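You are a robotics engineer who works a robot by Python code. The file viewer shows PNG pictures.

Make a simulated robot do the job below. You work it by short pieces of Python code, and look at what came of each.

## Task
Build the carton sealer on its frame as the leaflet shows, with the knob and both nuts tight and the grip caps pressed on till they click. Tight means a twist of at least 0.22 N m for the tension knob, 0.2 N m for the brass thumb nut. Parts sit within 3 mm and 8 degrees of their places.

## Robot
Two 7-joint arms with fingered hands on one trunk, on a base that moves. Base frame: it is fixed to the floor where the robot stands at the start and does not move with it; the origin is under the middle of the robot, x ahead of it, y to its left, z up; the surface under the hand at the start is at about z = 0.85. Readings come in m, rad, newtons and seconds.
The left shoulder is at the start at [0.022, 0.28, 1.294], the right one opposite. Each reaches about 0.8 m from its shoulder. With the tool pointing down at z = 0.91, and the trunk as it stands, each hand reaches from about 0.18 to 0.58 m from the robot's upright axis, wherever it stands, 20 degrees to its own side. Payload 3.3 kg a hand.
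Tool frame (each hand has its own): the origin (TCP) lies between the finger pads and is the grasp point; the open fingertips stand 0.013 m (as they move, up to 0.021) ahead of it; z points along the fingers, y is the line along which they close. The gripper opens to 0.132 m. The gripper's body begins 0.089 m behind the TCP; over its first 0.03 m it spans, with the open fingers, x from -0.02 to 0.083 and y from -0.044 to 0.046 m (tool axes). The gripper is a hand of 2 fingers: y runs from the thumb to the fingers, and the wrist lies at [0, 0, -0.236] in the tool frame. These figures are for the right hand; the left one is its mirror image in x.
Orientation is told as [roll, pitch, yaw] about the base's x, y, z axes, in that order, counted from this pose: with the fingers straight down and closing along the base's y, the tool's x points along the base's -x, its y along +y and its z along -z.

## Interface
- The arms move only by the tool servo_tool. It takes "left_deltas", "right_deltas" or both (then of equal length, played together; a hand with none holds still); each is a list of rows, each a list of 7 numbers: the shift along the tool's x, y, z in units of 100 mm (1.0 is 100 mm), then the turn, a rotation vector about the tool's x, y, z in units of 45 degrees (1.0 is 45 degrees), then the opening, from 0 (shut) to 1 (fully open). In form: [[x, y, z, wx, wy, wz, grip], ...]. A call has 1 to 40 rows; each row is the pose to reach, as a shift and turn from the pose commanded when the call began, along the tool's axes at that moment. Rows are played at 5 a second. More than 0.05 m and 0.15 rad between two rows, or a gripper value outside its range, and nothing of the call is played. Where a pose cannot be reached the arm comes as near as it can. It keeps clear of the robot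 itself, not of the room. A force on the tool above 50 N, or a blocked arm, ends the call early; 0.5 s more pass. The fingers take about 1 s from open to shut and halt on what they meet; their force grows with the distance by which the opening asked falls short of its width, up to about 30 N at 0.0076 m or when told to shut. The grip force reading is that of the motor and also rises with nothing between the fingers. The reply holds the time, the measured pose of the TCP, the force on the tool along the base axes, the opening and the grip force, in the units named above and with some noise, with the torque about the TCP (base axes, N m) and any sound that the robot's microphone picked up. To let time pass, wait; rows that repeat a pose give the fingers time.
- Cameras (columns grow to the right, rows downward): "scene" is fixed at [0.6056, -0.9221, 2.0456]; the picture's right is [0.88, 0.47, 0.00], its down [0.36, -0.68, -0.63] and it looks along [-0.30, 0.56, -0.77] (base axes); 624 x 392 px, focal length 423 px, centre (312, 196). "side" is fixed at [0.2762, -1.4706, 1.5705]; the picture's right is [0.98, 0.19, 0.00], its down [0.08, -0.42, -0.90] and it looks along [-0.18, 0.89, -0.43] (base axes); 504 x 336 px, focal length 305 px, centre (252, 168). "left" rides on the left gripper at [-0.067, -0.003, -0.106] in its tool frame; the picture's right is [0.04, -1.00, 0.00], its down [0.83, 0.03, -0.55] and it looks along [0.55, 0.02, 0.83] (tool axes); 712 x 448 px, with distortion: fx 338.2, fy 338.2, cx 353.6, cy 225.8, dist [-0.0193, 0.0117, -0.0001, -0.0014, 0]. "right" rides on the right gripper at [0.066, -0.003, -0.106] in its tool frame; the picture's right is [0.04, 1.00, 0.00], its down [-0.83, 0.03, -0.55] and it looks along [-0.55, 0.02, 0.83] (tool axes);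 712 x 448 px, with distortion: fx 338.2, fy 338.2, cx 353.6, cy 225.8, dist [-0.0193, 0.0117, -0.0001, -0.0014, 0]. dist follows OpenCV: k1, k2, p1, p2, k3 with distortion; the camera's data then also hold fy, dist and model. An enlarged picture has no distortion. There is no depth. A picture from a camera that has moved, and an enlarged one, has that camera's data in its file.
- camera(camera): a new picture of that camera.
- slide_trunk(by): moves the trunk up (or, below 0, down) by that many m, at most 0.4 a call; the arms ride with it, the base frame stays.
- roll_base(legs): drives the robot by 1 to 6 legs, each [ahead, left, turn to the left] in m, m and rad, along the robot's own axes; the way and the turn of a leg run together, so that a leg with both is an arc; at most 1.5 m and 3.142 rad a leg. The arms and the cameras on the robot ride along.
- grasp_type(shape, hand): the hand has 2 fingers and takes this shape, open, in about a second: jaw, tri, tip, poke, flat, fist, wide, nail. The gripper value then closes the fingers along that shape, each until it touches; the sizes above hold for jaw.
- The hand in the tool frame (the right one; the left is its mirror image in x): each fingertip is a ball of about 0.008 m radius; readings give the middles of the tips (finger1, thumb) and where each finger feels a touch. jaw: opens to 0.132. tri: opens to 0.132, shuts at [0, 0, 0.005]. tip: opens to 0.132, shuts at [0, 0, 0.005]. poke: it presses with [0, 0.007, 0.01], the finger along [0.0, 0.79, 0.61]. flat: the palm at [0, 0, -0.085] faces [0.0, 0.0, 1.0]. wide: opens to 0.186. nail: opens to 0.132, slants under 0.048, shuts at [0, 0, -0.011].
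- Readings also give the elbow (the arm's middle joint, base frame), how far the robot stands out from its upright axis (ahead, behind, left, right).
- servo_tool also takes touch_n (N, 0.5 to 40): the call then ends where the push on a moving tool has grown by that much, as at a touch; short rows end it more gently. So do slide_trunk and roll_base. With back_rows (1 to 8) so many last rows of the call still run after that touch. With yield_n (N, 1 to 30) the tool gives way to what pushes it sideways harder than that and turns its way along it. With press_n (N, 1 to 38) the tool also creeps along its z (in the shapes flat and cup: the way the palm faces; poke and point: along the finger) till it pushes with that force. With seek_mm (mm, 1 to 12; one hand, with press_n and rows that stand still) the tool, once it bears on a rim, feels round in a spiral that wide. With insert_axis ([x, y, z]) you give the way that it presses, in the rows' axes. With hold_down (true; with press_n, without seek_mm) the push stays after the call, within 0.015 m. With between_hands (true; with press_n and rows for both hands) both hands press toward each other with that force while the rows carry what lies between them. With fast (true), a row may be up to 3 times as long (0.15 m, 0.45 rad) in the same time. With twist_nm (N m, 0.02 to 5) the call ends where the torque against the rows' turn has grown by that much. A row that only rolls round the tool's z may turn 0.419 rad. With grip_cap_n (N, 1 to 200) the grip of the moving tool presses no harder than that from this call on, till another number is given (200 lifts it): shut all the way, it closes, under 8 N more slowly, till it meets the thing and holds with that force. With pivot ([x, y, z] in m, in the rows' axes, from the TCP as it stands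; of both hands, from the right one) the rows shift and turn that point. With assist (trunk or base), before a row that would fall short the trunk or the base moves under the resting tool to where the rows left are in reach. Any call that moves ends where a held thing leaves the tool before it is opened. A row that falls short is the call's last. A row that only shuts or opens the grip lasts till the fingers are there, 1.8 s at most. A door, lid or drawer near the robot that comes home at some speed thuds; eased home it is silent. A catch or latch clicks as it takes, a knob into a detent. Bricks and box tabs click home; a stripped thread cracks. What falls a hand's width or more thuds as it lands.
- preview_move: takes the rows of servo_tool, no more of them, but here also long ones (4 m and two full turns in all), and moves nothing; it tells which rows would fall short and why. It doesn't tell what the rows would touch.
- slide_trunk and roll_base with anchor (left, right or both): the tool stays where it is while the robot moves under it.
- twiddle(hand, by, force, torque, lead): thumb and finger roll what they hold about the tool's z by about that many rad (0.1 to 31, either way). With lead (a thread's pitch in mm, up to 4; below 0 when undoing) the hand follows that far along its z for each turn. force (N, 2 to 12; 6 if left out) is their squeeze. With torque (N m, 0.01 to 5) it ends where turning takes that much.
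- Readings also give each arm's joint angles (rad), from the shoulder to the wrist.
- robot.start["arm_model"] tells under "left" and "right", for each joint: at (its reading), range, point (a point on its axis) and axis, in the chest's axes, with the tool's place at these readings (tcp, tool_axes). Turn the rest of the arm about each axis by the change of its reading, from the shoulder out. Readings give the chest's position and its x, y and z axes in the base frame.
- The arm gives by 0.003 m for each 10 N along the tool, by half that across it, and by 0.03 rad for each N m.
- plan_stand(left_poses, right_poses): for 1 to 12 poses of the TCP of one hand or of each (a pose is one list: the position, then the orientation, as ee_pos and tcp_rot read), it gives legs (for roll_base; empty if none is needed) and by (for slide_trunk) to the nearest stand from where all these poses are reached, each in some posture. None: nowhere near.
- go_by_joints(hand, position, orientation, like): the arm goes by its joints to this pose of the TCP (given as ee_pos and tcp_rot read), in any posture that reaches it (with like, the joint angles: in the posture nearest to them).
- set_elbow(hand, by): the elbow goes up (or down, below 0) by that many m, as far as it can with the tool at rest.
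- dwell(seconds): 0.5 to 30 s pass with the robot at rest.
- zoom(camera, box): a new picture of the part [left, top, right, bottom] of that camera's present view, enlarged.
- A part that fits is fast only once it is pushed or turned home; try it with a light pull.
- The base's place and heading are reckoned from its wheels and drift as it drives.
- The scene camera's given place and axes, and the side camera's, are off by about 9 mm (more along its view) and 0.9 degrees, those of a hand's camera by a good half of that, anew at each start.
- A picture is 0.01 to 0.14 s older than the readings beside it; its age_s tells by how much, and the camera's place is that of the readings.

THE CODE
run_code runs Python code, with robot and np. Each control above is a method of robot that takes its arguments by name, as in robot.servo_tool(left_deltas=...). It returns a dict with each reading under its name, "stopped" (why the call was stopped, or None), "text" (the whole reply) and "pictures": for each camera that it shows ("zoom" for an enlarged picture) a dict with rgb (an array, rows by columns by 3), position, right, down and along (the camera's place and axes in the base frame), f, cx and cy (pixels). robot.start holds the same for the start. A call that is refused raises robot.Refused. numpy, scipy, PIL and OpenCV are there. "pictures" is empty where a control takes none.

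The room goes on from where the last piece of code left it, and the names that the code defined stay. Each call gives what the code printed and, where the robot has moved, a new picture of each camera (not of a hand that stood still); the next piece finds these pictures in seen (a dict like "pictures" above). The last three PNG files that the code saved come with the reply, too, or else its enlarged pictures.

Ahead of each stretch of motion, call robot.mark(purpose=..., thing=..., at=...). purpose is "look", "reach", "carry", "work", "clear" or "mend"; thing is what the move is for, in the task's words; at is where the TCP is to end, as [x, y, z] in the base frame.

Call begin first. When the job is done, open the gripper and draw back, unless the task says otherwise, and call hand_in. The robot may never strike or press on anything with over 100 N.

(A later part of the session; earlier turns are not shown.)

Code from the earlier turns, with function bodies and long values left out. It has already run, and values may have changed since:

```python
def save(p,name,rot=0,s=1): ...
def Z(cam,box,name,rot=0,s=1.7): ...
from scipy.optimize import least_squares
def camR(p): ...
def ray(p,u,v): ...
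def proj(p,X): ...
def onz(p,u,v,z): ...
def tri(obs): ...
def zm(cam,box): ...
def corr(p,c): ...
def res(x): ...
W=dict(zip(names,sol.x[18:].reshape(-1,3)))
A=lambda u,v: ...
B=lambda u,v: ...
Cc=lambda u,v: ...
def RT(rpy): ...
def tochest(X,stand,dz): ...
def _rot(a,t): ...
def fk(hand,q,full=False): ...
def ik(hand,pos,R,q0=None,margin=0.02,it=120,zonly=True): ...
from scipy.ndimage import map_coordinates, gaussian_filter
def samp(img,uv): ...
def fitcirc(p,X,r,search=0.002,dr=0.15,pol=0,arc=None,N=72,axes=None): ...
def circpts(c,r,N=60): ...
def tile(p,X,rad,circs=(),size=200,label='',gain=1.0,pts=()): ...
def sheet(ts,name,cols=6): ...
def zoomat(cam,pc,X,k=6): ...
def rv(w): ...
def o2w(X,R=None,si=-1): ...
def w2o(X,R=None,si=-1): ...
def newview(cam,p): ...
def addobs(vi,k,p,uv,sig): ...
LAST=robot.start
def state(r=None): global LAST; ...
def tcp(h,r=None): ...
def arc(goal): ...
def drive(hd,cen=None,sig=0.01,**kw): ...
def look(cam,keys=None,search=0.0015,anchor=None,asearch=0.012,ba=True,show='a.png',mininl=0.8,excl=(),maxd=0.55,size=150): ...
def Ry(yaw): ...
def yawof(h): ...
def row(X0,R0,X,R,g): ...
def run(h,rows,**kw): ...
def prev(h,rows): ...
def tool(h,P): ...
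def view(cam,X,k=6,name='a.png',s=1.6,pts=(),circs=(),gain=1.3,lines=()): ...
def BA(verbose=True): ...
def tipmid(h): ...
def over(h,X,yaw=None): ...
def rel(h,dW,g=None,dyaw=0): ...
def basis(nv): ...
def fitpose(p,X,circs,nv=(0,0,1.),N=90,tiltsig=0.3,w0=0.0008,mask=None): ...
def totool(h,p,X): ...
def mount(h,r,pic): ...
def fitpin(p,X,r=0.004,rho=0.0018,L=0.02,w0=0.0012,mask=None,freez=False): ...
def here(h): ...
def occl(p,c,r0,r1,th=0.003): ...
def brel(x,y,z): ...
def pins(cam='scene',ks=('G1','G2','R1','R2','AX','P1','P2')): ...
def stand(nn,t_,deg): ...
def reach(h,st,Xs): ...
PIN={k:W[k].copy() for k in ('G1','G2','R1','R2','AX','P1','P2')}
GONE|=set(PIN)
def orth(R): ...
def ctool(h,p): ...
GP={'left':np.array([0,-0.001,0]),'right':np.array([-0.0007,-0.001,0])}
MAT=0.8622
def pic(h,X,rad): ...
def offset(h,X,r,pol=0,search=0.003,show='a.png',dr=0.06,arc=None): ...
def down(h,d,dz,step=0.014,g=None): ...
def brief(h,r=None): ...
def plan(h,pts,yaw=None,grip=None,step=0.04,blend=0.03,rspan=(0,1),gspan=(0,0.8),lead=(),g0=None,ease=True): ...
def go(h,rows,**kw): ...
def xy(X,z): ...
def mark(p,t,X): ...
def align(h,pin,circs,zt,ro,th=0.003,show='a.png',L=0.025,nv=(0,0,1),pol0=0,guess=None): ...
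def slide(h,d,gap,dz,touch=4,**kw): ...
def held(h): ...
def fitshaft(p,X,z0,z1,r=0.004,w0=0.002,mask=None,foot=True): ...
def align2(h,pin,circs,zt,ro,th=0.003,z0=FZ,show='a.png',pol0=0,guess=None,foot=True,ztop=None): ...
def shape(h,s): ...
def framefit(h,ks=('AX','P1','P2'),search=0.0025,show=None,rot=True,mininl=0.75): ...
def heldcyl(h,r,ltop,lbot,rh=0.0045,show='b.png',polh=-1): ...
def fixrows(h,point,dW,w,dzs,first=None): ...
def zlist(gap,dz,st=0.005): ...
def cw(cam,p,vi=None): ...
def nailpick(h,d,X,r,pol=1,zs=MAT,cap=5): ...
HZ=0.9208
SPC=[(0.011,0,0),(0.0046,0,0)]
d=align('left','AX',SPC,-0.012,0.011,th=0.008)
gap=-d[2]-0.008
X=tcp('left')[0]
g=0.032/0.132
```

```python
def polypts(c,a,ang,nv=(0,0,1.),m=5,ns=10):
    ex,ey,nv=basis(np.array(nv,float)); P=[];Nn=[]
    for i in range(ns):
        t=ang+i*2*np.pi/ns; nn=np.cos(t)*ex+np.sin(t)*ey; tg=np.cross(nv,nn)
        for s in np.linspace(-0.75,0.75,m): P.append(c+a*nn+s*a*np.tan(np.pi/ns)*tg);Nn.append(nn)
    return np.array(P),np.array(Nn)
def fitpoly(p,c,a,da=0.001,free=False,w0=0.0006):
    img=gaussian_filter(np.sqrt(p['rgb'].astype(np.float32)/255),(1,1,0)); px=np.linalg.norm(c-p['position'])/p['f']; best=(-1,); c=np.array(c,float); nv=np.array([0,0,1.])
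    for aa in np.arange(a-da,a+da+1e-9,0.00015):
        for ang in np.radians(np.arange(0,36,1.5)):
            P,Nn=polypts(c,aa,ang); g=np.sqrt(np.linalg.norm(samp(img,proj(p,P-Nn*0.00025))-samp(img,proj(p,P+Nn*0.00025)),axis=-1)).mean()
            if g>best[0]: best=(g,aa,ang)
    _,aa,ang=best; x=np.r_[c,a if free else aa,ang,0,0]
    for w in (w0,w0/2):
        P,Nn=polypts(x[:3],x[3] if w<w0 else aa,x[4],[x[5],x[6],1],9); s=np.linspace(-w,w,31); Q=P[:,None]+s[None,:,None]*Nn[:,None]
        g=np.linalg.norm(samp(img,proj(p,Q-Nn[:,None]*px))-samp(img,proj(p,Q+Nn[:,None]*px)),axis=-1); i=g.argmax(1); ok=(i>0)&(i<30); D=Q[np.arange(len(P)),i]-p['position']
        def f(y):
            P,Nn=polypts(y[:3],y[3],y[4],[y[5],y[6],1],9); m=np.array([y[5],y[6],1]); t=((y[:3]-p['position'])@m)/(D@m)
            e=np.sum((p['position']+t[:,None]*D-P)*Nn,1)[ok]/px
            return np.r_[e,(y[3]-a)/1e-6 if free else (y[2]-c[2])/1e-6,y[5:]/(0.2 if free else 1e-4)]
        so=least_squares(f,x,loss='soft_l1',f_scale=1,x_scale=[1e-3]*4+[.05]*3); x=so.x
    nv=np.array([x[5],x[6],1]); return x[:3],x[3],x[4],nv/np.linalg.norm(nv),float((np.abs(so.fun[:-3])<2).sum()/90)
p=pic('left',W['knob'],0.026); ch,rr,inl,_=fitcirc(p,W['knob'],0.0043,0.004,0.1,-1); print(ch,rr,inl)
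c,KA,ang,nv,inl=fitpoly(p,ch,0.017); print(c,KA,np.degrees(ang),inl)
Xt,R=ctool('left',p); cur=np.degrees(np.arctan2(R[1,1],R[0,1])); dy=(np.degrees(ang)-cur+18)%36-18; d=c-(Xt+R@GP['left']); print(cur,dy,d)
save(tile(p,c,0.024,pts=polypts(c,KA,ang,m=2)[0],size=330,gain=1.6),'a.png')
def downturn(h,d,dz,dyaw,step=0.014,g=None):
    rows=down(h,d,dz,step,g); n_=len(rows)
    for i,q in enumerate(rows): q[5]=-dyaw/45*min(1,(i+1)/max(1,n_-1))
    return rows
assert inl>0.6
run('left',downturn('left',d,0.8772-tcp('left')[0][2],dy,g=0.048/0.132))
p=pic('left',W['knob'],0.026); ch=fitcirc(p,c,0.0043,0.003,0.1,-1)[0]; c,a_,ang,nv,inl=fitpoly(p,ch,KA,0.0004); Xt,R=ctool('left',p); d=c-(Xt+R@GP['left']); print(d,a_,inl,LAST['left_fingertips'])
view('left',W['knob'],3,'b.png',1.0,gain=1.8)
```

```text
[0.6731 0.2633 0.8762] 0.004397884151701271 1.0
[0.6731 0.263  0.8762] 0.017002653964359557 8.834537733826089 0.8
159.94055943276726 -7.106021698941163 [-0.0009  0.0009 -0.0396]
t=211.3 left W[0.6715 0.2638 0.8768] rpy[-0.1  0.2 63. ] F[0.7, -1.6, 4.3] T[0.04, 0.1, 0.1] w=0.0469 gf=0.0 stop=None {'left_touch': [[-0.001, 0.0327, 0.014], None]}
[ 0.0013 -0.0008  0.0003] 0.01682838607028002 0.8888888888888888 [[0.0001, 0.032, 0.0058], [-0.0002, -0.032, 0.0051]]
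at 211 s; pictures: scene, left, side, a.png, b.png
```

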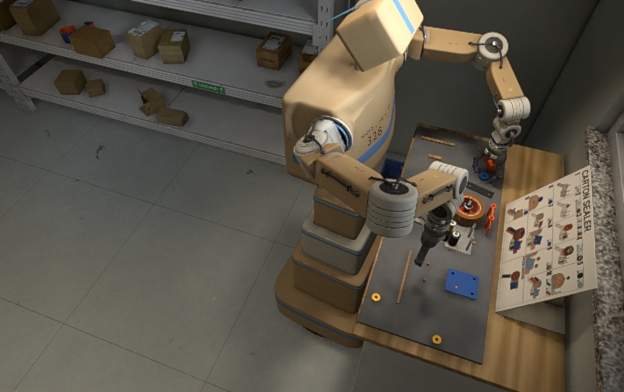

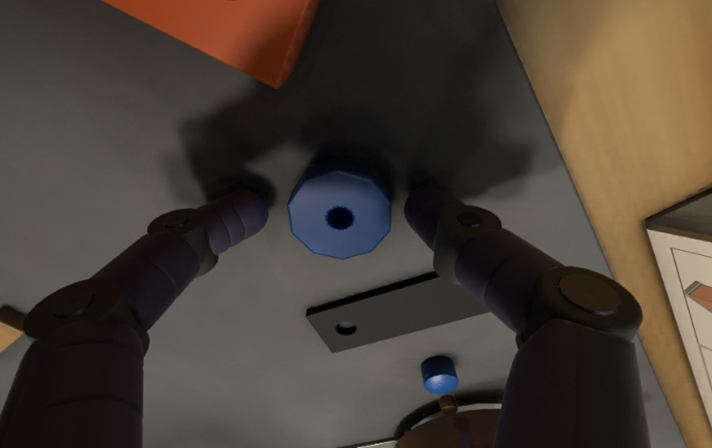

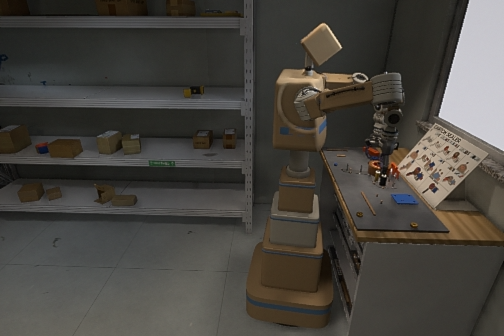

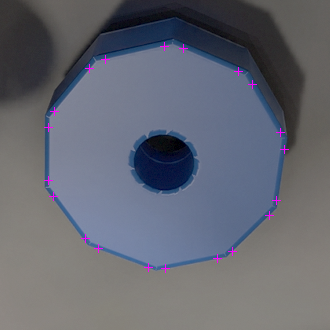

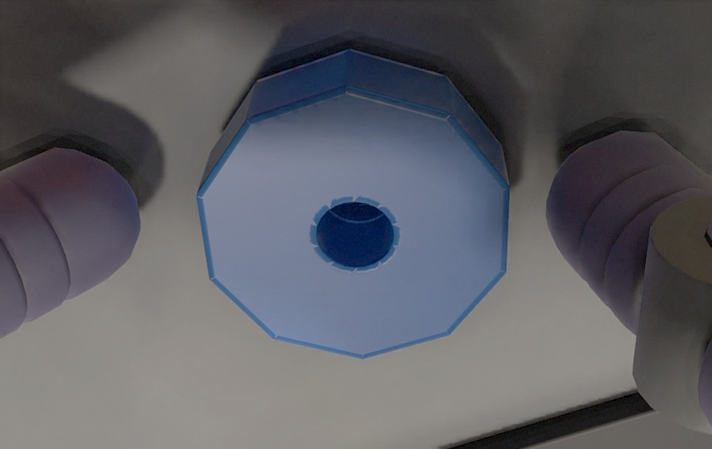

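```python
dd=[d[0],d[1],0.0009]
run('left',[rel('left',dd,0.04/0.132)]+[rel('left',dd,0.0)]*3,grip_cap_n=12); assert held('left')
GONE.add('knob'); X=tcp('left')[0]; LB=X[2]-MAT; print(LB)
mark('carry','tension knob',xy(PIN['AX'],0.955))
go('left',plan('left',[xy(X,0.995),xy(PIN['AX'],1.003),xy(PIN['AX'],0.996)],lead=(0.008,0.02),blend=0.05,step=0.04)); assert held('left')
look('left',search=0.003,show=None,mininl=0.75)
def heldpoly(h,a,zt,rh=0.0044,show='a.png'):
    p=pic(h,tool(h,[0,0,zt]),a*1.5); Xt,R=ctool(h,p); ch,rr,i0,_=fitcirc(p,Xt+R@(GP[h]+[0,0,zt]),rh,0.003,0.08,-1)
    c,a_,ang,nv,inl=fitpoly(p,ch,a,0.0005,free=True); print('held',(R.T@(c-Xt)*1000).round(1),'hole',(R.T@(ch-Xt)*1000).round(1),round(rr*2000,2),'tilt',np.degrees(nv[:2]).round(1),round(inl,2))
    return p,c,ang,nv
def stud(h,k):
    q=pic(h,PIN[k],0.012); Xp,rr,inl,_=fitcirc(q,PIN[k],0.003,0.003,0.06,0); print(k,Xp,round(rr*2000,2),round(inl,2)); return q,Xp
p,c,ang,nv=heldpoly('left',0.017,LB-0.014); q,Xp=stud('left','AX'); cb=c-nv*0.014; d=Xp-cb; print(d*1000)
sheet([tile(p,c,0.024,pts=polypts(c,0.017,ang,nv,m=2)[0],size=380,gain=1.6),tile(q,Xp,0.012,[(Xp,0.003)],size=380,gain=1.6)],'a.png')
```

```text
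t=212.8 left W[0.6721 0.2641 0.8766] rpy[-0.1  0.2 63. ] F[-0.1, 0.1, -0.2] T[-0.01, -0.04, -0.02] w=0.0321 gf=12.5 stop=None {'left_mean force': [0.24, 0.03, 0.09], 'left_touch': [[0.0002, 0.0163, 0.0039], [0.0006, -0.0165, 0.0036]]}
0.0144002472995024
t=216.1 left W[0.659  0.0609 0.9952] rpy[ 0.3  0.3 63. ] F[1.1, 0.4, 0.1] T[0.0, -0.02, 0.04] w=0.0324 gf=12.0 stop=None {'left_touch': [[0.0002, 0.0166, 0.0035], [-0.0003, -0.0173, 0.0037]]}
left view 25 ['gdB', 'pg2', 'pg7']
BA med 0.26 out [] drift [-3.7 -1.1 -0.   0.   0.  -1.8] view [-0.1  0.2 -1.1  0.7 -0.6 -0.8]
held [-0.5 -1.7 -0.8] hole [ 0.1 -1.5  0.4] 8.69 tilt [-0.4 -1.2] 0.78
AX [0.6608 0.0626 0.9462] 5.86 0.25
[  1.6009   2.4705 -36.4811]
at 216 s; pictures: scene, left, side, a.png
```

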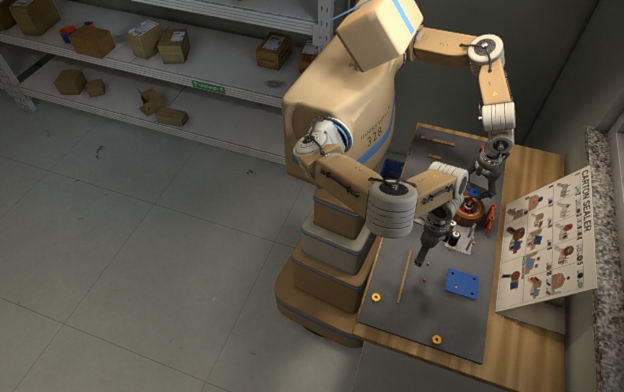

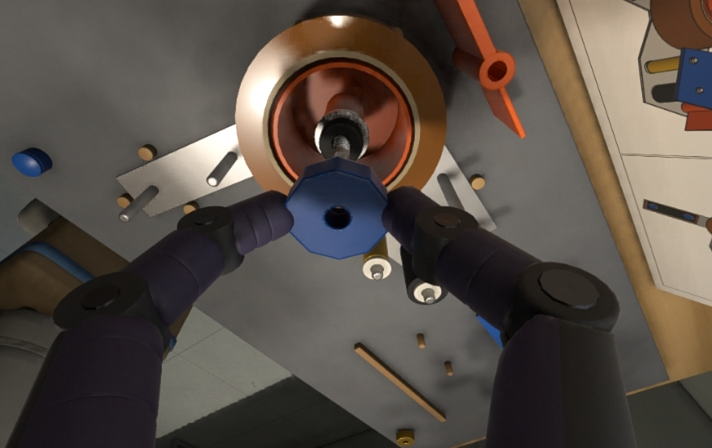

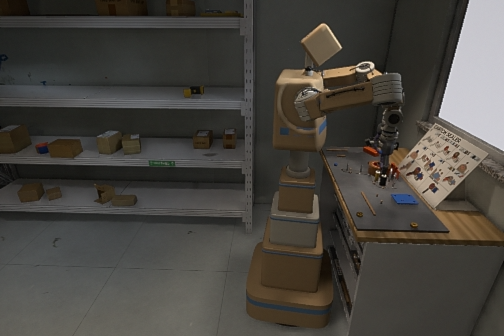

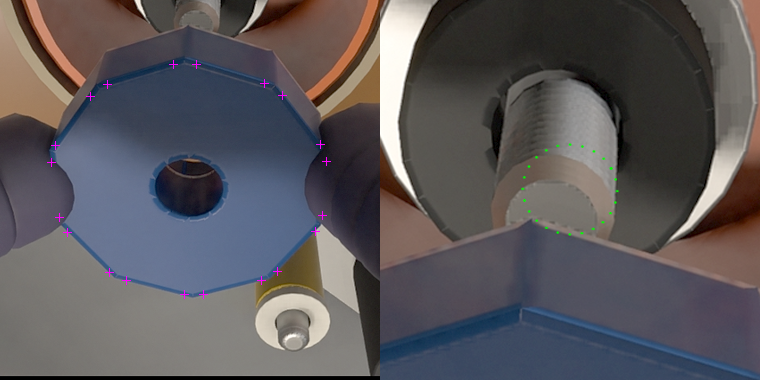

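```python
def stud(h,k,half=True):
    q=pic(h,PIN[k],0.012); v=q['position']-PIN[k]; a=np.arctan2(v[1],v[0]); best=None
    Xp,rr,inl,_=fitcirc(q,PIN[k],0.003,0.002,0.0,0,arc=(a-1.5,a+1.5) if half else None); print(k,Xp,round(rr*2000,2),round(inl,2)); return q,Xp
q,Xp=stud('left','AX'); d=Xp-cb; print(d*1000)
print(fitcirc(q,xy(PIN['AX'],0.9318),0.011,0.002,0.05,0))
save(tile(q,Xp,0.012,[(Xp,0.003),(Xp-[0,0,0.002],0.004)],size=380,gain=1.6),'a.png')
```

```text
AX [0.6587 0.0612 0.9462] 6.0 0.93
[ -0.5769   1.0398 -36.4811]
(array([0.6588, 0.0617, 0.9318]), np.float64(0.010918807805668312), np.float64(0.3888888888888889), 0.34200406350620793)
at 216 s; pictures: a.png
```

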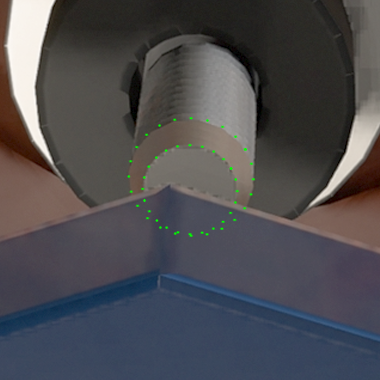

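```python
gap=-d[2]
run('left',fixrows('left',cb,d,np.zeros(3),[-0.008,-0.02,-gap+0.005,-gap+0.003],first=2))
z0=tcp('left')[0][2]
run('left',[rel('left',[0,0,-0.0015*i]) for i in range(1,13)],touch_n=3)
p,c,ang,nv=heldpoly('left',0.017,LB-0.014); print(c)
view('left',c,3,'a.png',1.0,gain=1.8)
view('scene',c,6,'b.png',1.4,gain=1.5)
```

```text
t=217.3 left W[0.6603 0.0622 0.9623] rpy[ 0.3  0.3 63. ] F[-0.1, 0.1, 0.5] T[0.01, 0.01, 0.04] w=0.0324 gf=11.7 stop=None {'left_touch': [[-0.0001, 0.0157, 0.0029], [0.0006, -0.0172, 0.0034]]}
t=218.7 left W[0.6593 0.0619 0.9574] rpy[ 0.2  0.3 62.9] F[-1.5, 1.7, 0.0] T[0.06, 0.03, 0.02] w=0.0324 gf=12.2 stop=stopped in row 5 (left hand): the force on the tool changed by as much as was asked; the commanded pose now li {'left_touch': [[-0.0003, 0.0158, 0.0037], [0.0006, -0.0165, 0.0035]]}
held [-0.8 -1.2 -0.9] hole [ 0.1 -1.1  0.4] 8.66 tilt [-0.8 -0.3] 0.89
[0.6596 0.0625 0.9589]
at 219 s; pictures: scene, left, side, a.png, b.png
```

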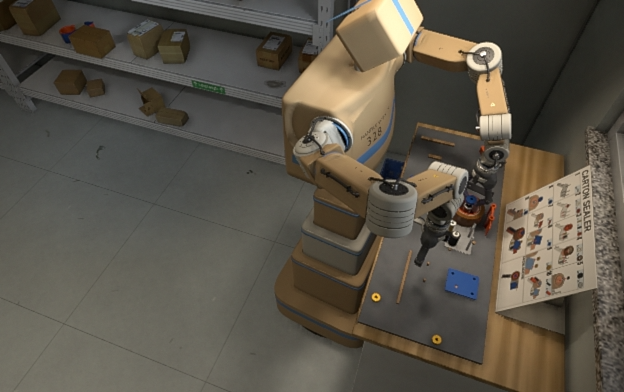

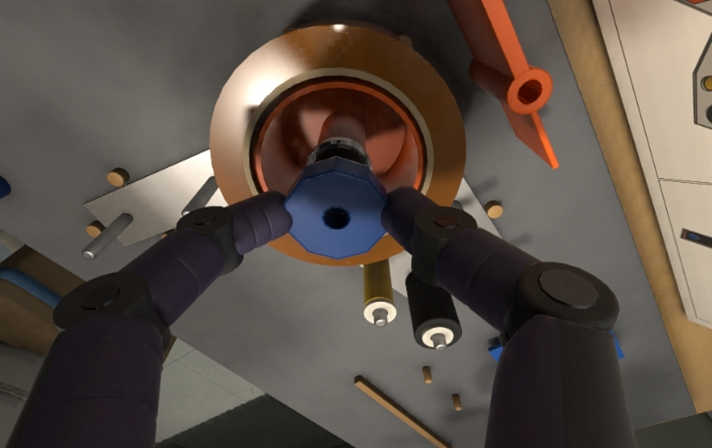

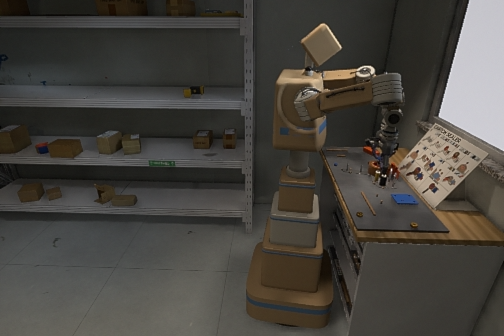

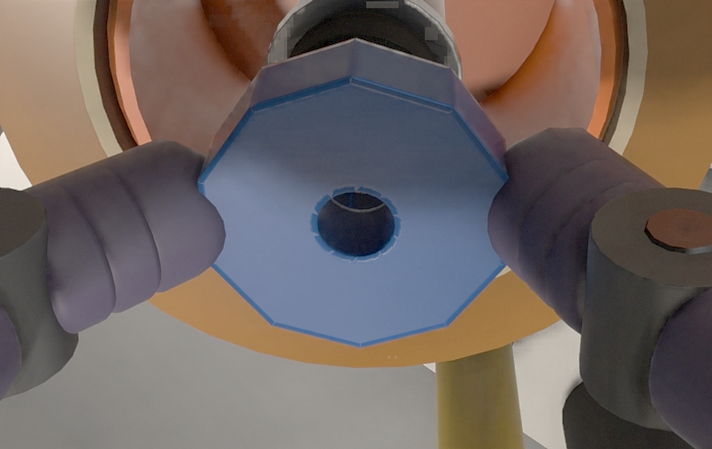

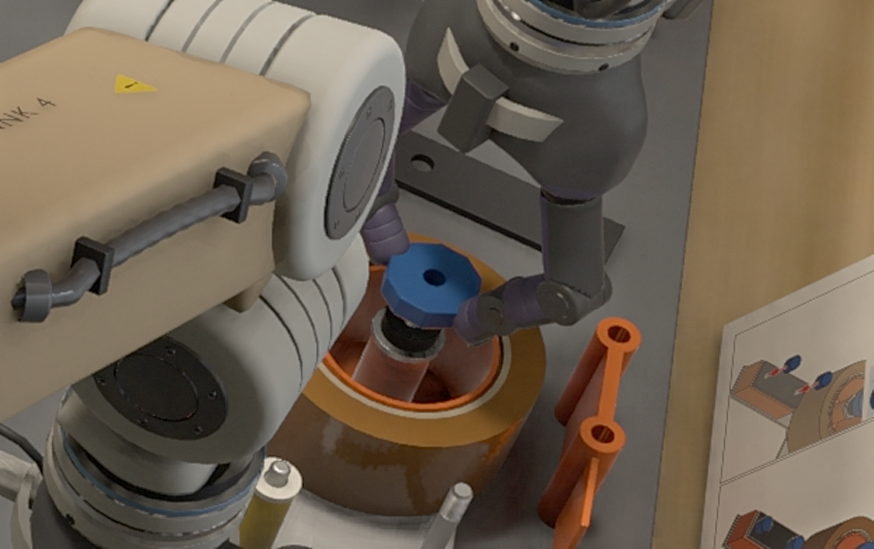

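```python
run('left',[rel('left',[-0.0004,0.0004,0])]+[rel('left',[-0.0004,0.0004,-0.001*i]) for i in range(1,11)],touch_n=4)
p,c,ang,nv=heldpoly('left',0.017,LB-0.014); print(c)
view('scene',c,6,'b.png',1.4,gain=1.5)
```

```text
t=221.0 left W[0.6591 0.0606 0.9512] rpy[ 0.3  0.3 63. ] F[-1.8, -0.3, 0.8] T[0.02, 0.08, 0.01] w=0.0323 gf=12.0 stop=None {'left_touch': [[0.0005, 0.0158, 0.0042], [-0.0003, -0.0169, 0.0041]]}
held [-0.8 -1.1 -1. ] hole [-0.2 -0.9  0.4] 9.42 tilt [-0.2  0.2] 0.83
[0.6594 0.0628 0.9515]
at 221 s; pictures: scene, left, side, b.png
```

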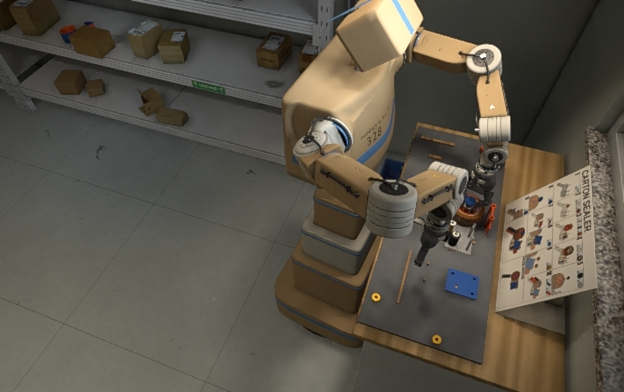

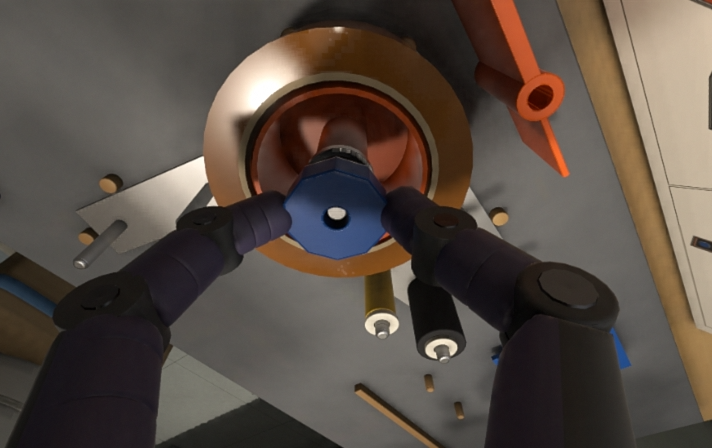

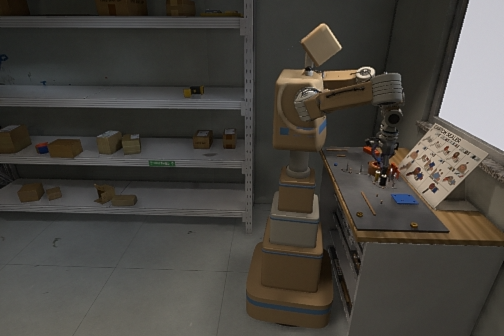

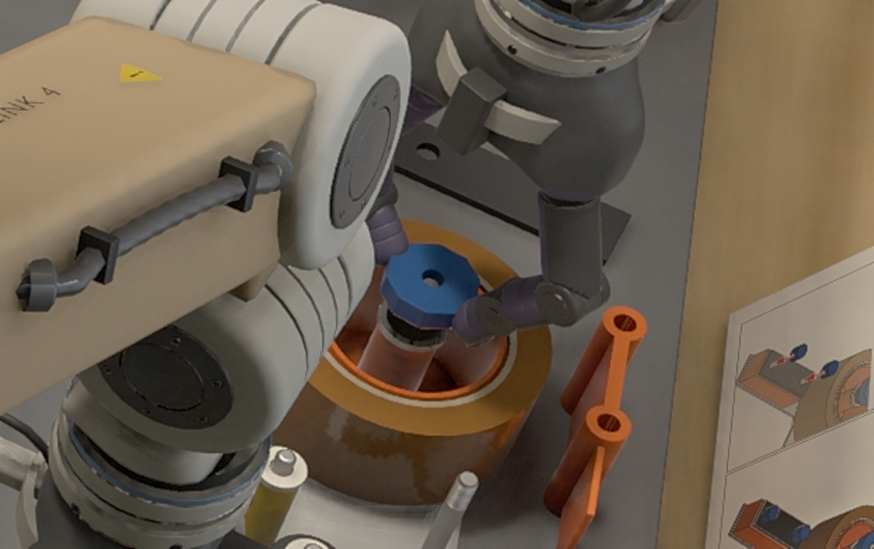

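```python
run('left',[rel('left',[-0.0004,0,0])]*6,press_n=4)
p,c,ang,nv=heldpoly('left',0.017,LB-0.014); print(c,np.degrees(ang))
print(LAST['left_joint angles'],[v for k,v in LAST.items() if 'allow' in k])
save(np.zeros((8,8,3),np.uint8),'a.png')
```

```text
t=222.5 left W[0.6591 0.0607 0.9509] rpy[ 0.3  0.3 63. ] F[0.3, -0.7, 4.1] T[0.01, 0.04, -0.01] w=0.0324 gf=12.3 stop=None {'left_mean force': [-1.81, -0.46, 3.27], 'left_touch': [[0.0, 0.016, 0.004], [0.0005, -0.0172, 0.004]]}
held [-0.8 -1.2 -1.5] hole [ 0.1 -1.3  0.4] 9.42 tilt [-0.3  0. ] 0.84
[0.6594 0.0628 0.9516] 7.485947044164786
[1.756, -0.129, -2.066, 1.216, -1.133, 0.342, -0.689] [[2.618, -3.84]]
at 222 s; pictures: scene, side, a.png
```

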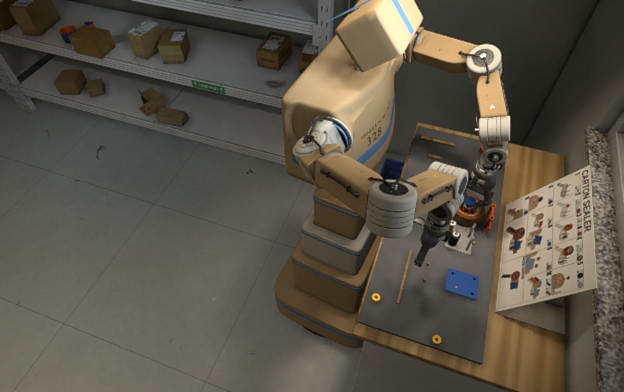

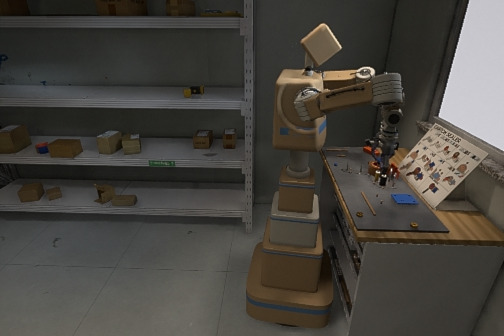

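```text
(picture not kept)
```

```python
mark('work','tension knob',xy(PIN['AX'],0.945))
r=state(robot.twiddle(hand='left',by=6.3,force=6,torque=0.15,lead=1.25)); brief('left'); print(r['text'][:300]); print(r['stopped'])
def freepoly(h,X,a,rh=0.0044):
    p=pic(h,X,a*1.5); ch=fitcirc(p,X,rh,0.003,0.08,-1)[0]; c,a_,ang,nv,inl=fitpoly(p,ch,a,0.0007,free=True,w0=0.0008); Xt,R=ctool(h,p)
    print('top',c,'in tool',(R.T@(c-Xt)*1000).round(1),'ang',round(np.degrees(ang),1),'tilt',np.degrees(nv[:2]).round(1),round(inl,2)); return p,c,ang,nv
p,c,ang,nv=freepoly('left',c-[0,0,0.001],0.017)
view('left',c,3,'a.png',1.0,gain=1.8)
```

```text
t=250.6 left W[0.6589 0.0605 0.951 ] rpy[ 0.2  0.7 63.2] F[0.0, -0.4, -0.2] T[-0.01, 0.0, 0.0] w=0.0398 gf=0.0 stop=None {'left_mean force': [0.11, 0.02, -0.72], 'fingers rolled': 6.301, 'strokes': 5}
t: 250.6
left_ee_pos: [0.6624, 0.0623, 0.951]
left_tcp_rot: [0.003, 0.013, 1.104]
left_contact_force: [0.0, -0.4, -0.2]
left_mean force: [0.11, 0.02, -0.72]
left_torque: [-0.01, 0.0, 0.0]
left_grip_width: 0.0398
left_grip_force: 0.0
left_shape: tip
left_fingertips: [[-0.0001, 0.0273, 0.0058], [0.000
None
top [0.6592 0.063  0.9507] in tool [-1.  -1.2  0. ] ang 8.5 tilt [-0.1  0. ] 0.96
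at 251 s; pictures: scene, left, side, a.png
```

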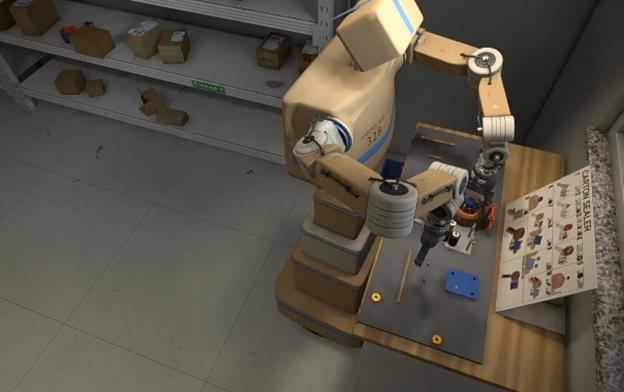

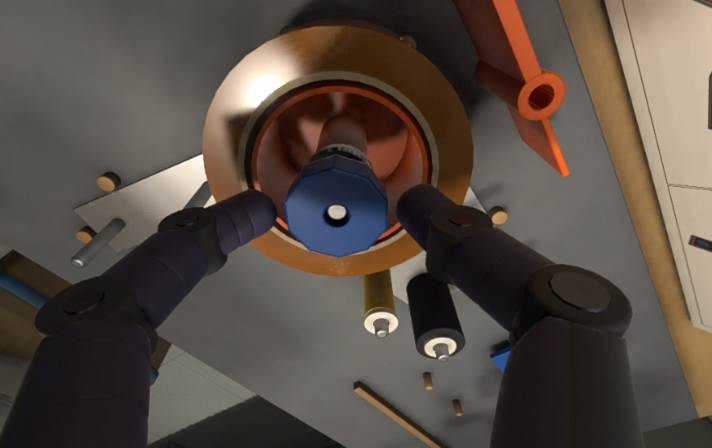

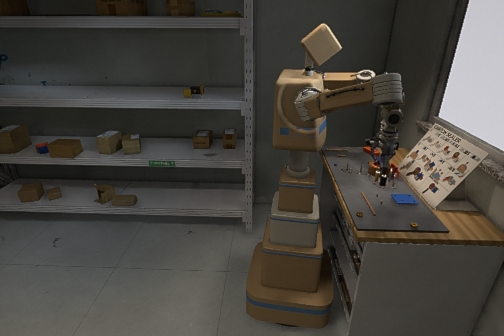

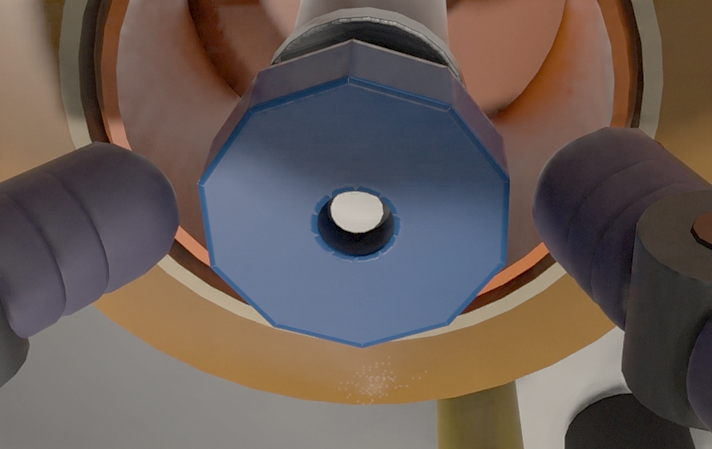

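```python
def turnrows(ang,g,dz=0.0,step=0.41,gend=None):
    n_=int(np.ceil(abs(ang)/step)); v=np.ones(n_+1); v[0]=0.6; v[-1]=0.4; u=np.cumsum(v)/v.sum()
    return [[0,0,float(dz*f/0.1),0,0,float(ang*f/(np.pi/4)),g] for f in u]
def tight(r): return r['stopped'] is not None
PV=[-0.0008,-0.0012,0]
run('left',[[0,0,0,0,0,0,0.0]]*2,grip_cap_n=8)
r=run('left',turnrows(2.513,0.0,dz=0.00125*2.513/6.283),twist_nm=0.12,pivot=PV); print([v for k,v in LAST.items() if 'allow' in k])
p,c,ang,nv=freepoly('left',c-[0,0,0.0005],0.017)
save(np.zeros((8,8,3),np.uint8),'a.png')
```

```text
t=252.2 left W[0.6596 0.062  0.9492] rpy[ 0.1  0.7 63.2] F[0.5, -1.3, -0.1] T[0.02, 0.02, 0.01] w=0.0291 gf=8.0 stop=None {'left_mean force': [0.37, -0.06, 0.04], 'left_touch': [[-0.0003, 0.0161, 0.0044], [0.0001, -0.0178, 0.0053]]}
t=254.2 left W[0.6602 0.0619 0.9493] rpy[ -0.2  -0.2 -81.2] F[-1.0, -2.5, 1.0] T[-0.04, -0.01, 0.02] w=0.029 gf=7.7 stop=None {'left_touch': [[0.0006, 0.0164, 0.0051], [-0.0001, -0.0167, 0.0044]]}
[[0.175, -6.283]]
top [0.6585 0.0621 0.9489] in tool [-0.6 -0.8  0.7] ang 9.1 tilt [1.7 0.5] 0.72
at 254 s; pictures: scene, left, side, a.png
```

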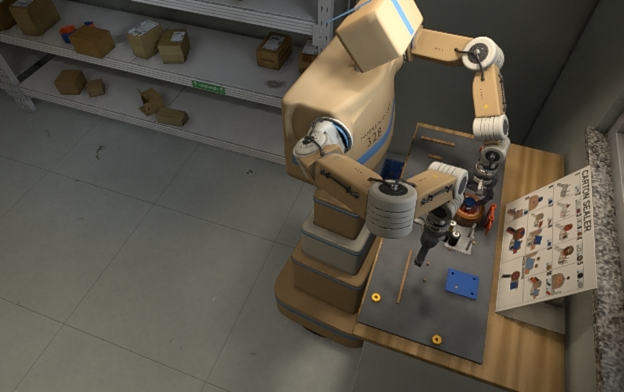

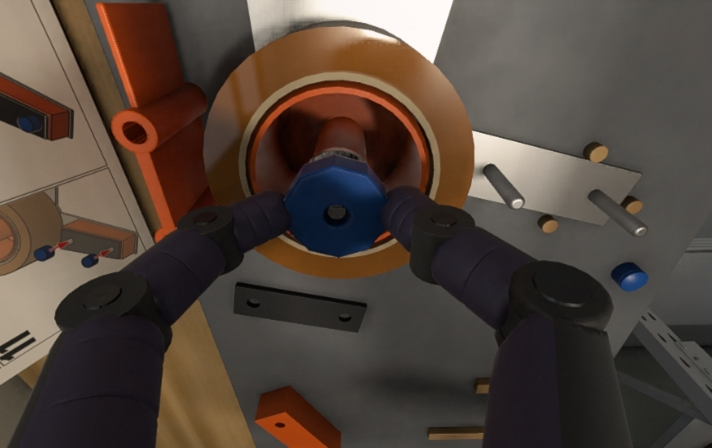

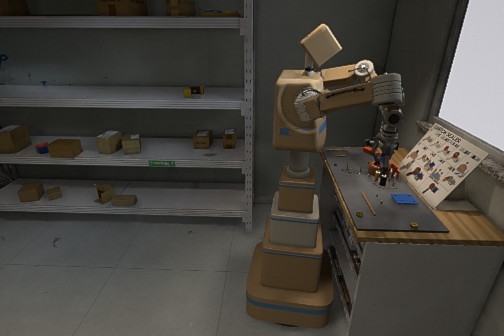

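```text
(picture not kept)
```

```python
def stroke(h,ang,gopen,pv,cap=8,tw=0.12,pitch=0.00125,back=None):
    back=ang if back is None else back
    run(h,[[0,0,0,0,0,0,gopen]]+turnrows(-back,gopen),pivot=pv,grip_cap_n=30)
    run(h,[[0,0,0,0,0,0,0.0]]*2,grip_cap_n=cap); assert held(h)
    return run(h,turnrows(ang,0.0,dz=pitch*ang/6.283),twist_nm=tw,pivot=pv)
for i in range(2):
    r=stroke('left',5.655,0.044/0.132,PV)
    p,c,ang,nv=freepoly('left',tool('left',[-0.0008,-0.0012,0.0005]),0.017)
    if tight(r): break
view('scene',c,6,'a.png',1.4,gain=1.5)
```

```text
t=258.5 left W[0.6621 0.0617 0.9482] rpy[  -0.5   -0.5 -117. ] F[-0.6, -0.4, 0.2] T[0.01, 0.0, 0.02] w=0.0436 gf=0.0 stop=None {}
t=259.8 left W[0.6615 0.062  0.9503] rpy[  -0.4   -0.5 -117.2] F[-2.2, 0.4, -0.7] T[0.02, 0.04, -0.03] w=0.0284 gf=7.8 stop=None {'left_mean force': [-0.95, 0.28, 0.17], 'left_touch': [[-0.0001, 0.0164, 0.0055], [-0.0002, -0.0183, 0.0051]]}
t=263.2 left W[0.6602 0.062  0.9495] rpy[ -0.7  -0.1 -81.1] F[-1.4, -0.1, 0.4] T[0.02, 0.02, 0.04] w=0.0283 gf=8.4 stop=None {'left_touch': [[-0.0003, 0.0159, 0.0053], [0.0008, -0.0171, 0.0046]]}
top [0.6597 0.0608 0.9477] in tool [-1.3 -1.1  0.7] ang 11.8 tilt [1.6 0.7] 0.72
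t=267.5 left W[0.6618 0.0612 0.9486] rpy[  -0.1   -0.3 -116.8] F[-0.2, 0.6, 0.4] T[-0.02, -0.01, -0.01] w=0.0456 gf=0.0 stop=None {}
t=268.8 left W[0.6617 0.0614 0.9486] rpy[  -0.1   -0.4 -116.9] F[-0.2, 1.2, 0.7] T[-0.02, 0.02, -0.07] w=0.0322 gf=8.2 stop=None {'left_mean force': [-0.42, 0.22, 0.22], 'left_touch': [[0.0013, 0.0159, 0.0045], [-0.0002, -0.0182, 0.004]]}
t=272.2 left W[0.6609 0.0636 0.9469] rpy[ -0.2  -0.2 -81.4] F[-0.9, 0.1, 0.2] T[0.02, 0.0, 0.05] w=0.032 gf=7.9 stop=None {'left_touch': [[0.0006, 0.0162, 0.0042], [-0.0013, -0.0182, 0.0039]]}
top [0.6577 0.0621 0.9468] in tool [-1.1 -1.7  1.4] ang 17.4 tilt [ 2.4 -1. ] 0.71
at 272 s; pictures: scene, left, side, a.png
```

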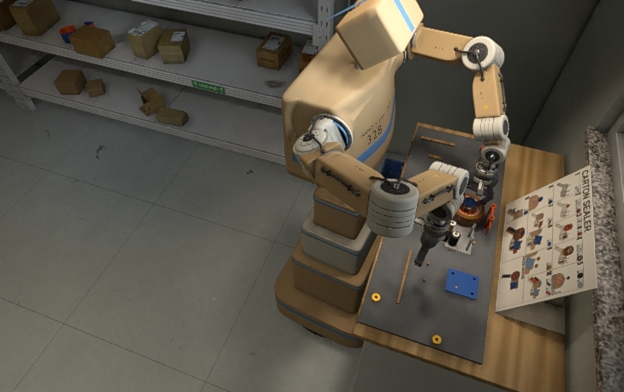

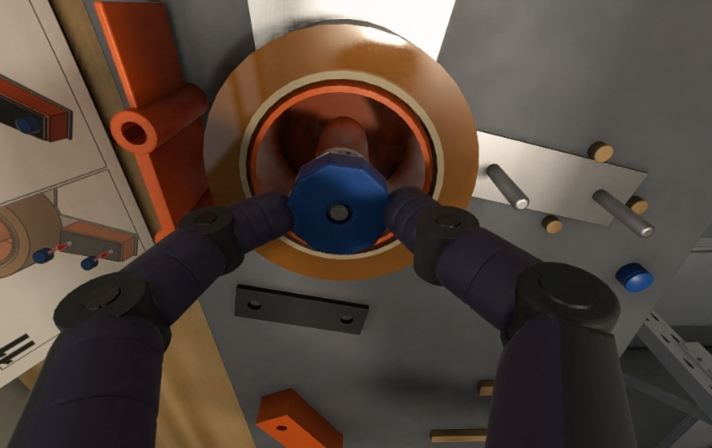

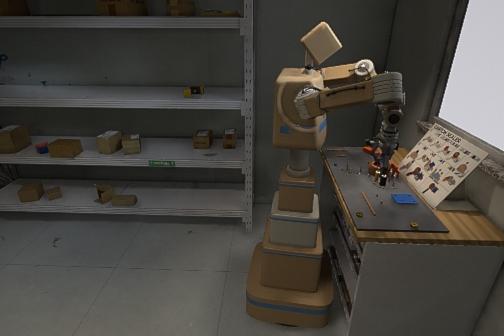

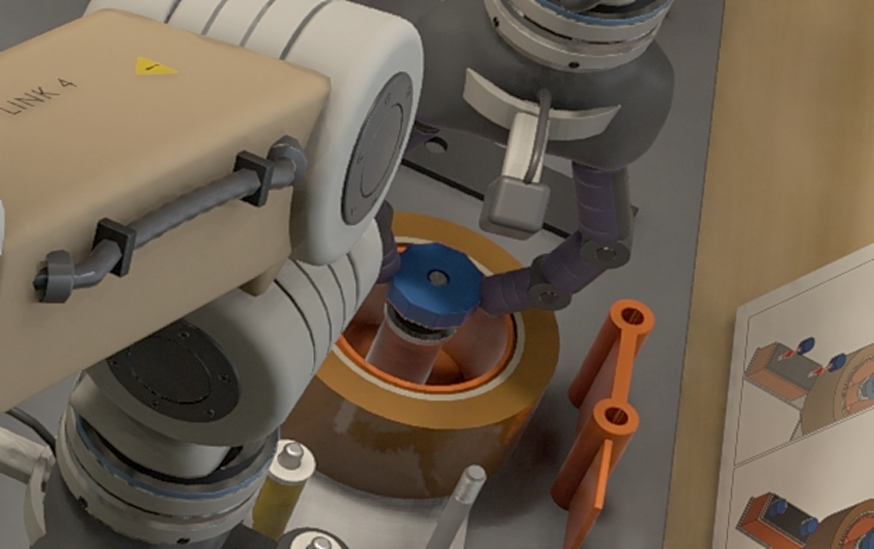

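```python
r=stroke('left',5.655,0.044/0.132,PV,back=5.79)
print(r['stopped'],[v for k,v in LAST.items() if 'allow' in k])
p,c,ang,nv=freepoly('left',tool('left',[-0.0008,-0.0012,0.001]),0.017)
view('left',c,3,'a.png',1.0,gain=1.8)
```

```text
t=276.8 left W[0.6609 0.0608 0.9487] rpy[  -0.3   -0.7 -109.1] F[-1.1, -0.2, -0.4] T[0.02, 0.0, -0.01] w=0.0457 gf=0.0 stop=None {}
t=278.3 left W[0.6612 0.0611 0.9484] rpy[  -0.3   -0.6 -109.4] F[1.1, -0.1, -0.4] T[0.0, -0.02, 0.0] w=0.0323 gf=4.0 stop=None {'left_mean force': [0.39, 0.27, 0.0], 'left_touch': [[-0.0003, 0.0169, 0.0044], [-0.0012, -0.0202, 0.0037]]}
t=281.7 left W[0.6599 0.0633 0.9459] rpy[ -0.2   0.  -73.6] F[2.3, 1.3, 0.7] T[0.0, -0.05, 0.02] w=0.0306 gf=7.6 stop=None {'left_touch': [[0.0012, 0.0152, 0.0048], [-0.001, -0.0181, 0.0045]]}
None [[0.175, -6.283]]
top [0.6589 0.0617 0.9461] in tool [-1.4 -2.6  0.7] ang 31.1 tilt [1.3 0.9] 0.77
at 282 s; pictures: scene, left, side, a.png
```

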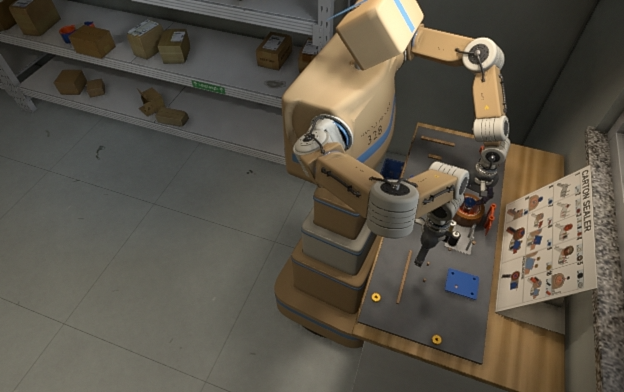

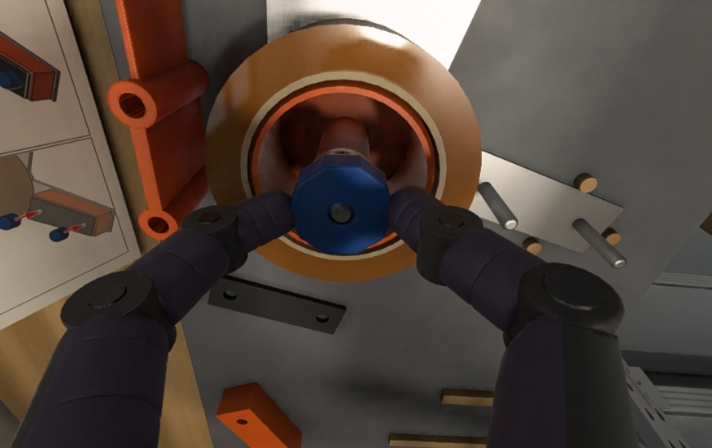

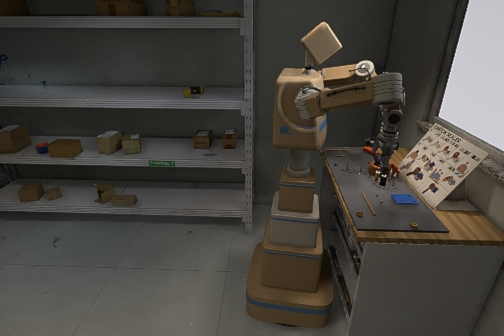

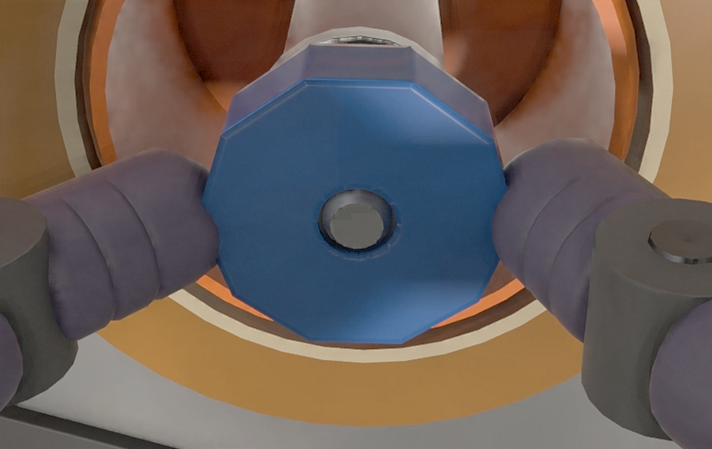

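```python
def flatback(h,ang,least):
    R=ctool(h,here(h))[1]; cur=np.degrees(np.arctan2(R[1,1],R[0,1])); dy=(np.degrees(ang)-cur)%36
    return np.radians(dy+36*np.ceil((np.degrees(least)-dy)/36))
bk=flatback('left',ang,3.0); print(bk); g=0.044/0.132
PV2=[-0.001,-0.0018,0]
run('left',[[0,0,0,0,0,0,g]]+turnrows(-bk,g),pivot=PV2,grip_cap_n=30)
run('left',[[0,0,0,0,0,0,0.0]]*3,grip_cap_n=22); assert held('left')
r=run('left',turnrows(bk,0.0,dz=0.0004,step=0.14),twist_nm=0.13,pivot=PV); print(r['stopped'],[v for k,v in LAST.items() if 'allow' in k])
p,c,ang,nv=freepoly('left',tool('left',[-0.0008,-0.0012,0.001]),0.017)
view('left',c,3,'a.png',1.0,gain=1.8)
```

```text
3.3997531450198633
t=285.0 left W[0.6581 0.0596 0.9466] rpy[  0.5   0.1 121.7] F[-0.3, 0.2, 0.3] T[-0.01, 0.03, 0.0] w=0.0449 gf=0.0 stop=None {}
t=286.8 left W[0.6585 0.0593 0.9465] rpy[  0.4   0.1 121.6] F[1.7, -0.7, -0.2] T[0.01, -0.01, 0.0] w=0.0321 gf=10.0 stop=None {'left_mean force': [0.68, -0.07, 0.05], 'left_touch': [[-0.0014, 0.0165, 0.0052], [-0.0004, -0.0195, 0.0035]]}
t=289.0 left W[0.6568 0.06   0.9452] rpy[ 0.3  0.6 68.7] F[0.4, -1.3, 0.1] T[0.02, 0.06, 0.07] w=0.0297 gf=21.9 stop=stopped in row 8 (left hand): the torque grew by the amount asked; the commanded pose is now the measured one {'left_touch': [[0.0002, 0.016, 0.0052], [-0.0016, -0.018, 0.0041]]}
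stopped in row 8 (left hand): the torque grew by the amount asked; the commanded pose is now the measured one [[2.793, -3.84]]
top [0.6593 0.0632 0.9465] in tool [-2.9 -2.2  0. ] ang 26.8 tilt [0.2 1.6] 0.7
at 289 s; pictures: scene, left, side, a.png
```

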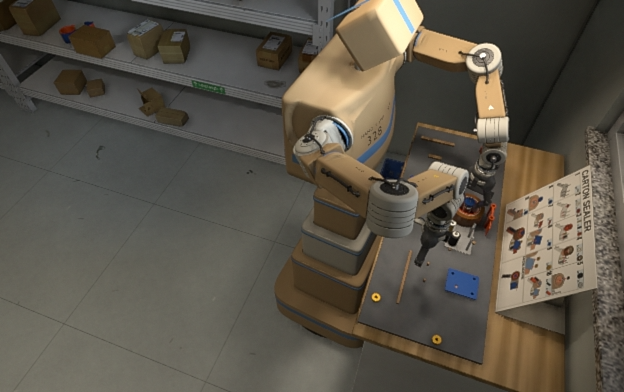

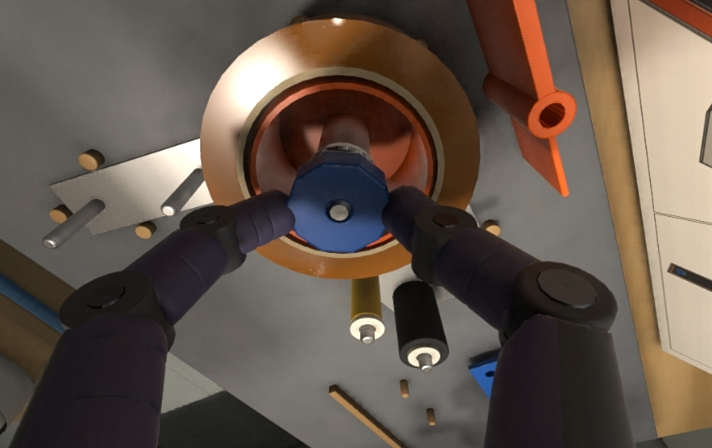

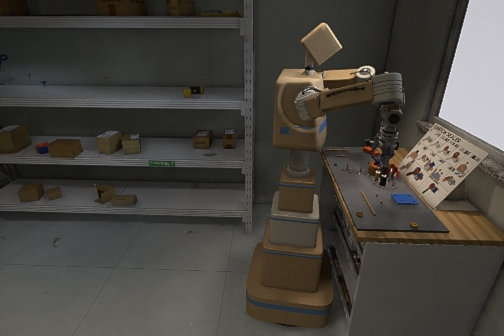

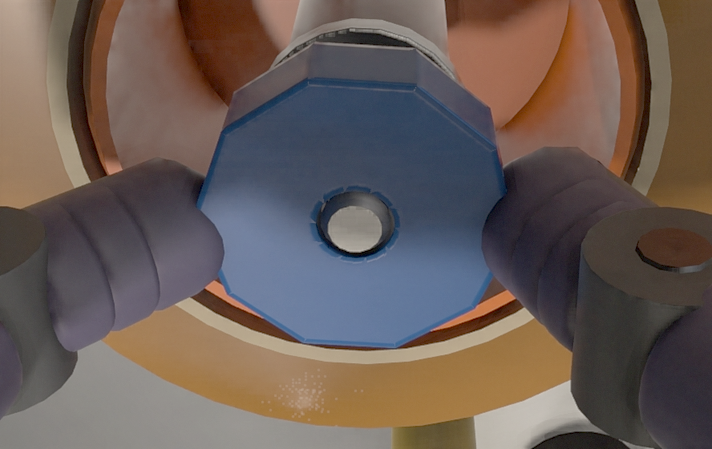

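```python
r=run('left',turnrows(1.5,0.0,step=0.06),twist_nm=0.23,pivot=[-0.0015,-0.0015,0],grip_cap_n=30); print(r['stopped']); print(r['text'][-200:])
p,c,ang,nv=freepoly('left',tool('left',[-0.0015,-0.0015,0.0]),0.017)
view('left',c,3,'a.png',1.0,gain=1.8)
```

```text
t=293.2 left W[0.6569 0.0606 0.9462] rpy[ 0.2  0.6 44.3] F[-0.5, 0.2, 0.6] T[-0.01, 0.02, 0.21] w=0.0297 gf=30.1 stop=stopped in row 9 (left hand): the torque grew by the amount asked; the commanded pose is now the measured one {'left_touch': [[0.0, 0.0163, 0.0039], [-0.0005, -0.0164, 0.0035]]}
stopped in row 9 (left hand): the torque grew by the amount asked; the commanded pose is now the measured one
est axes: [[0.9996, 0.0274, -0.0118], [-0.0274, 0.9996, 0.0013], [0.0119, -0.001, 0.9999]]
stopped in row 9 (left hand): the torque grew by the amount asked; the commanded pose is now the measured one
top [0.6584 0.0621 0.9444] in tool [-2.  -1.3  0.5] ang 10.7 tilt [-0.7  1.1] 0.53
at 293 s; pictures: scene, left, side, a.png
```

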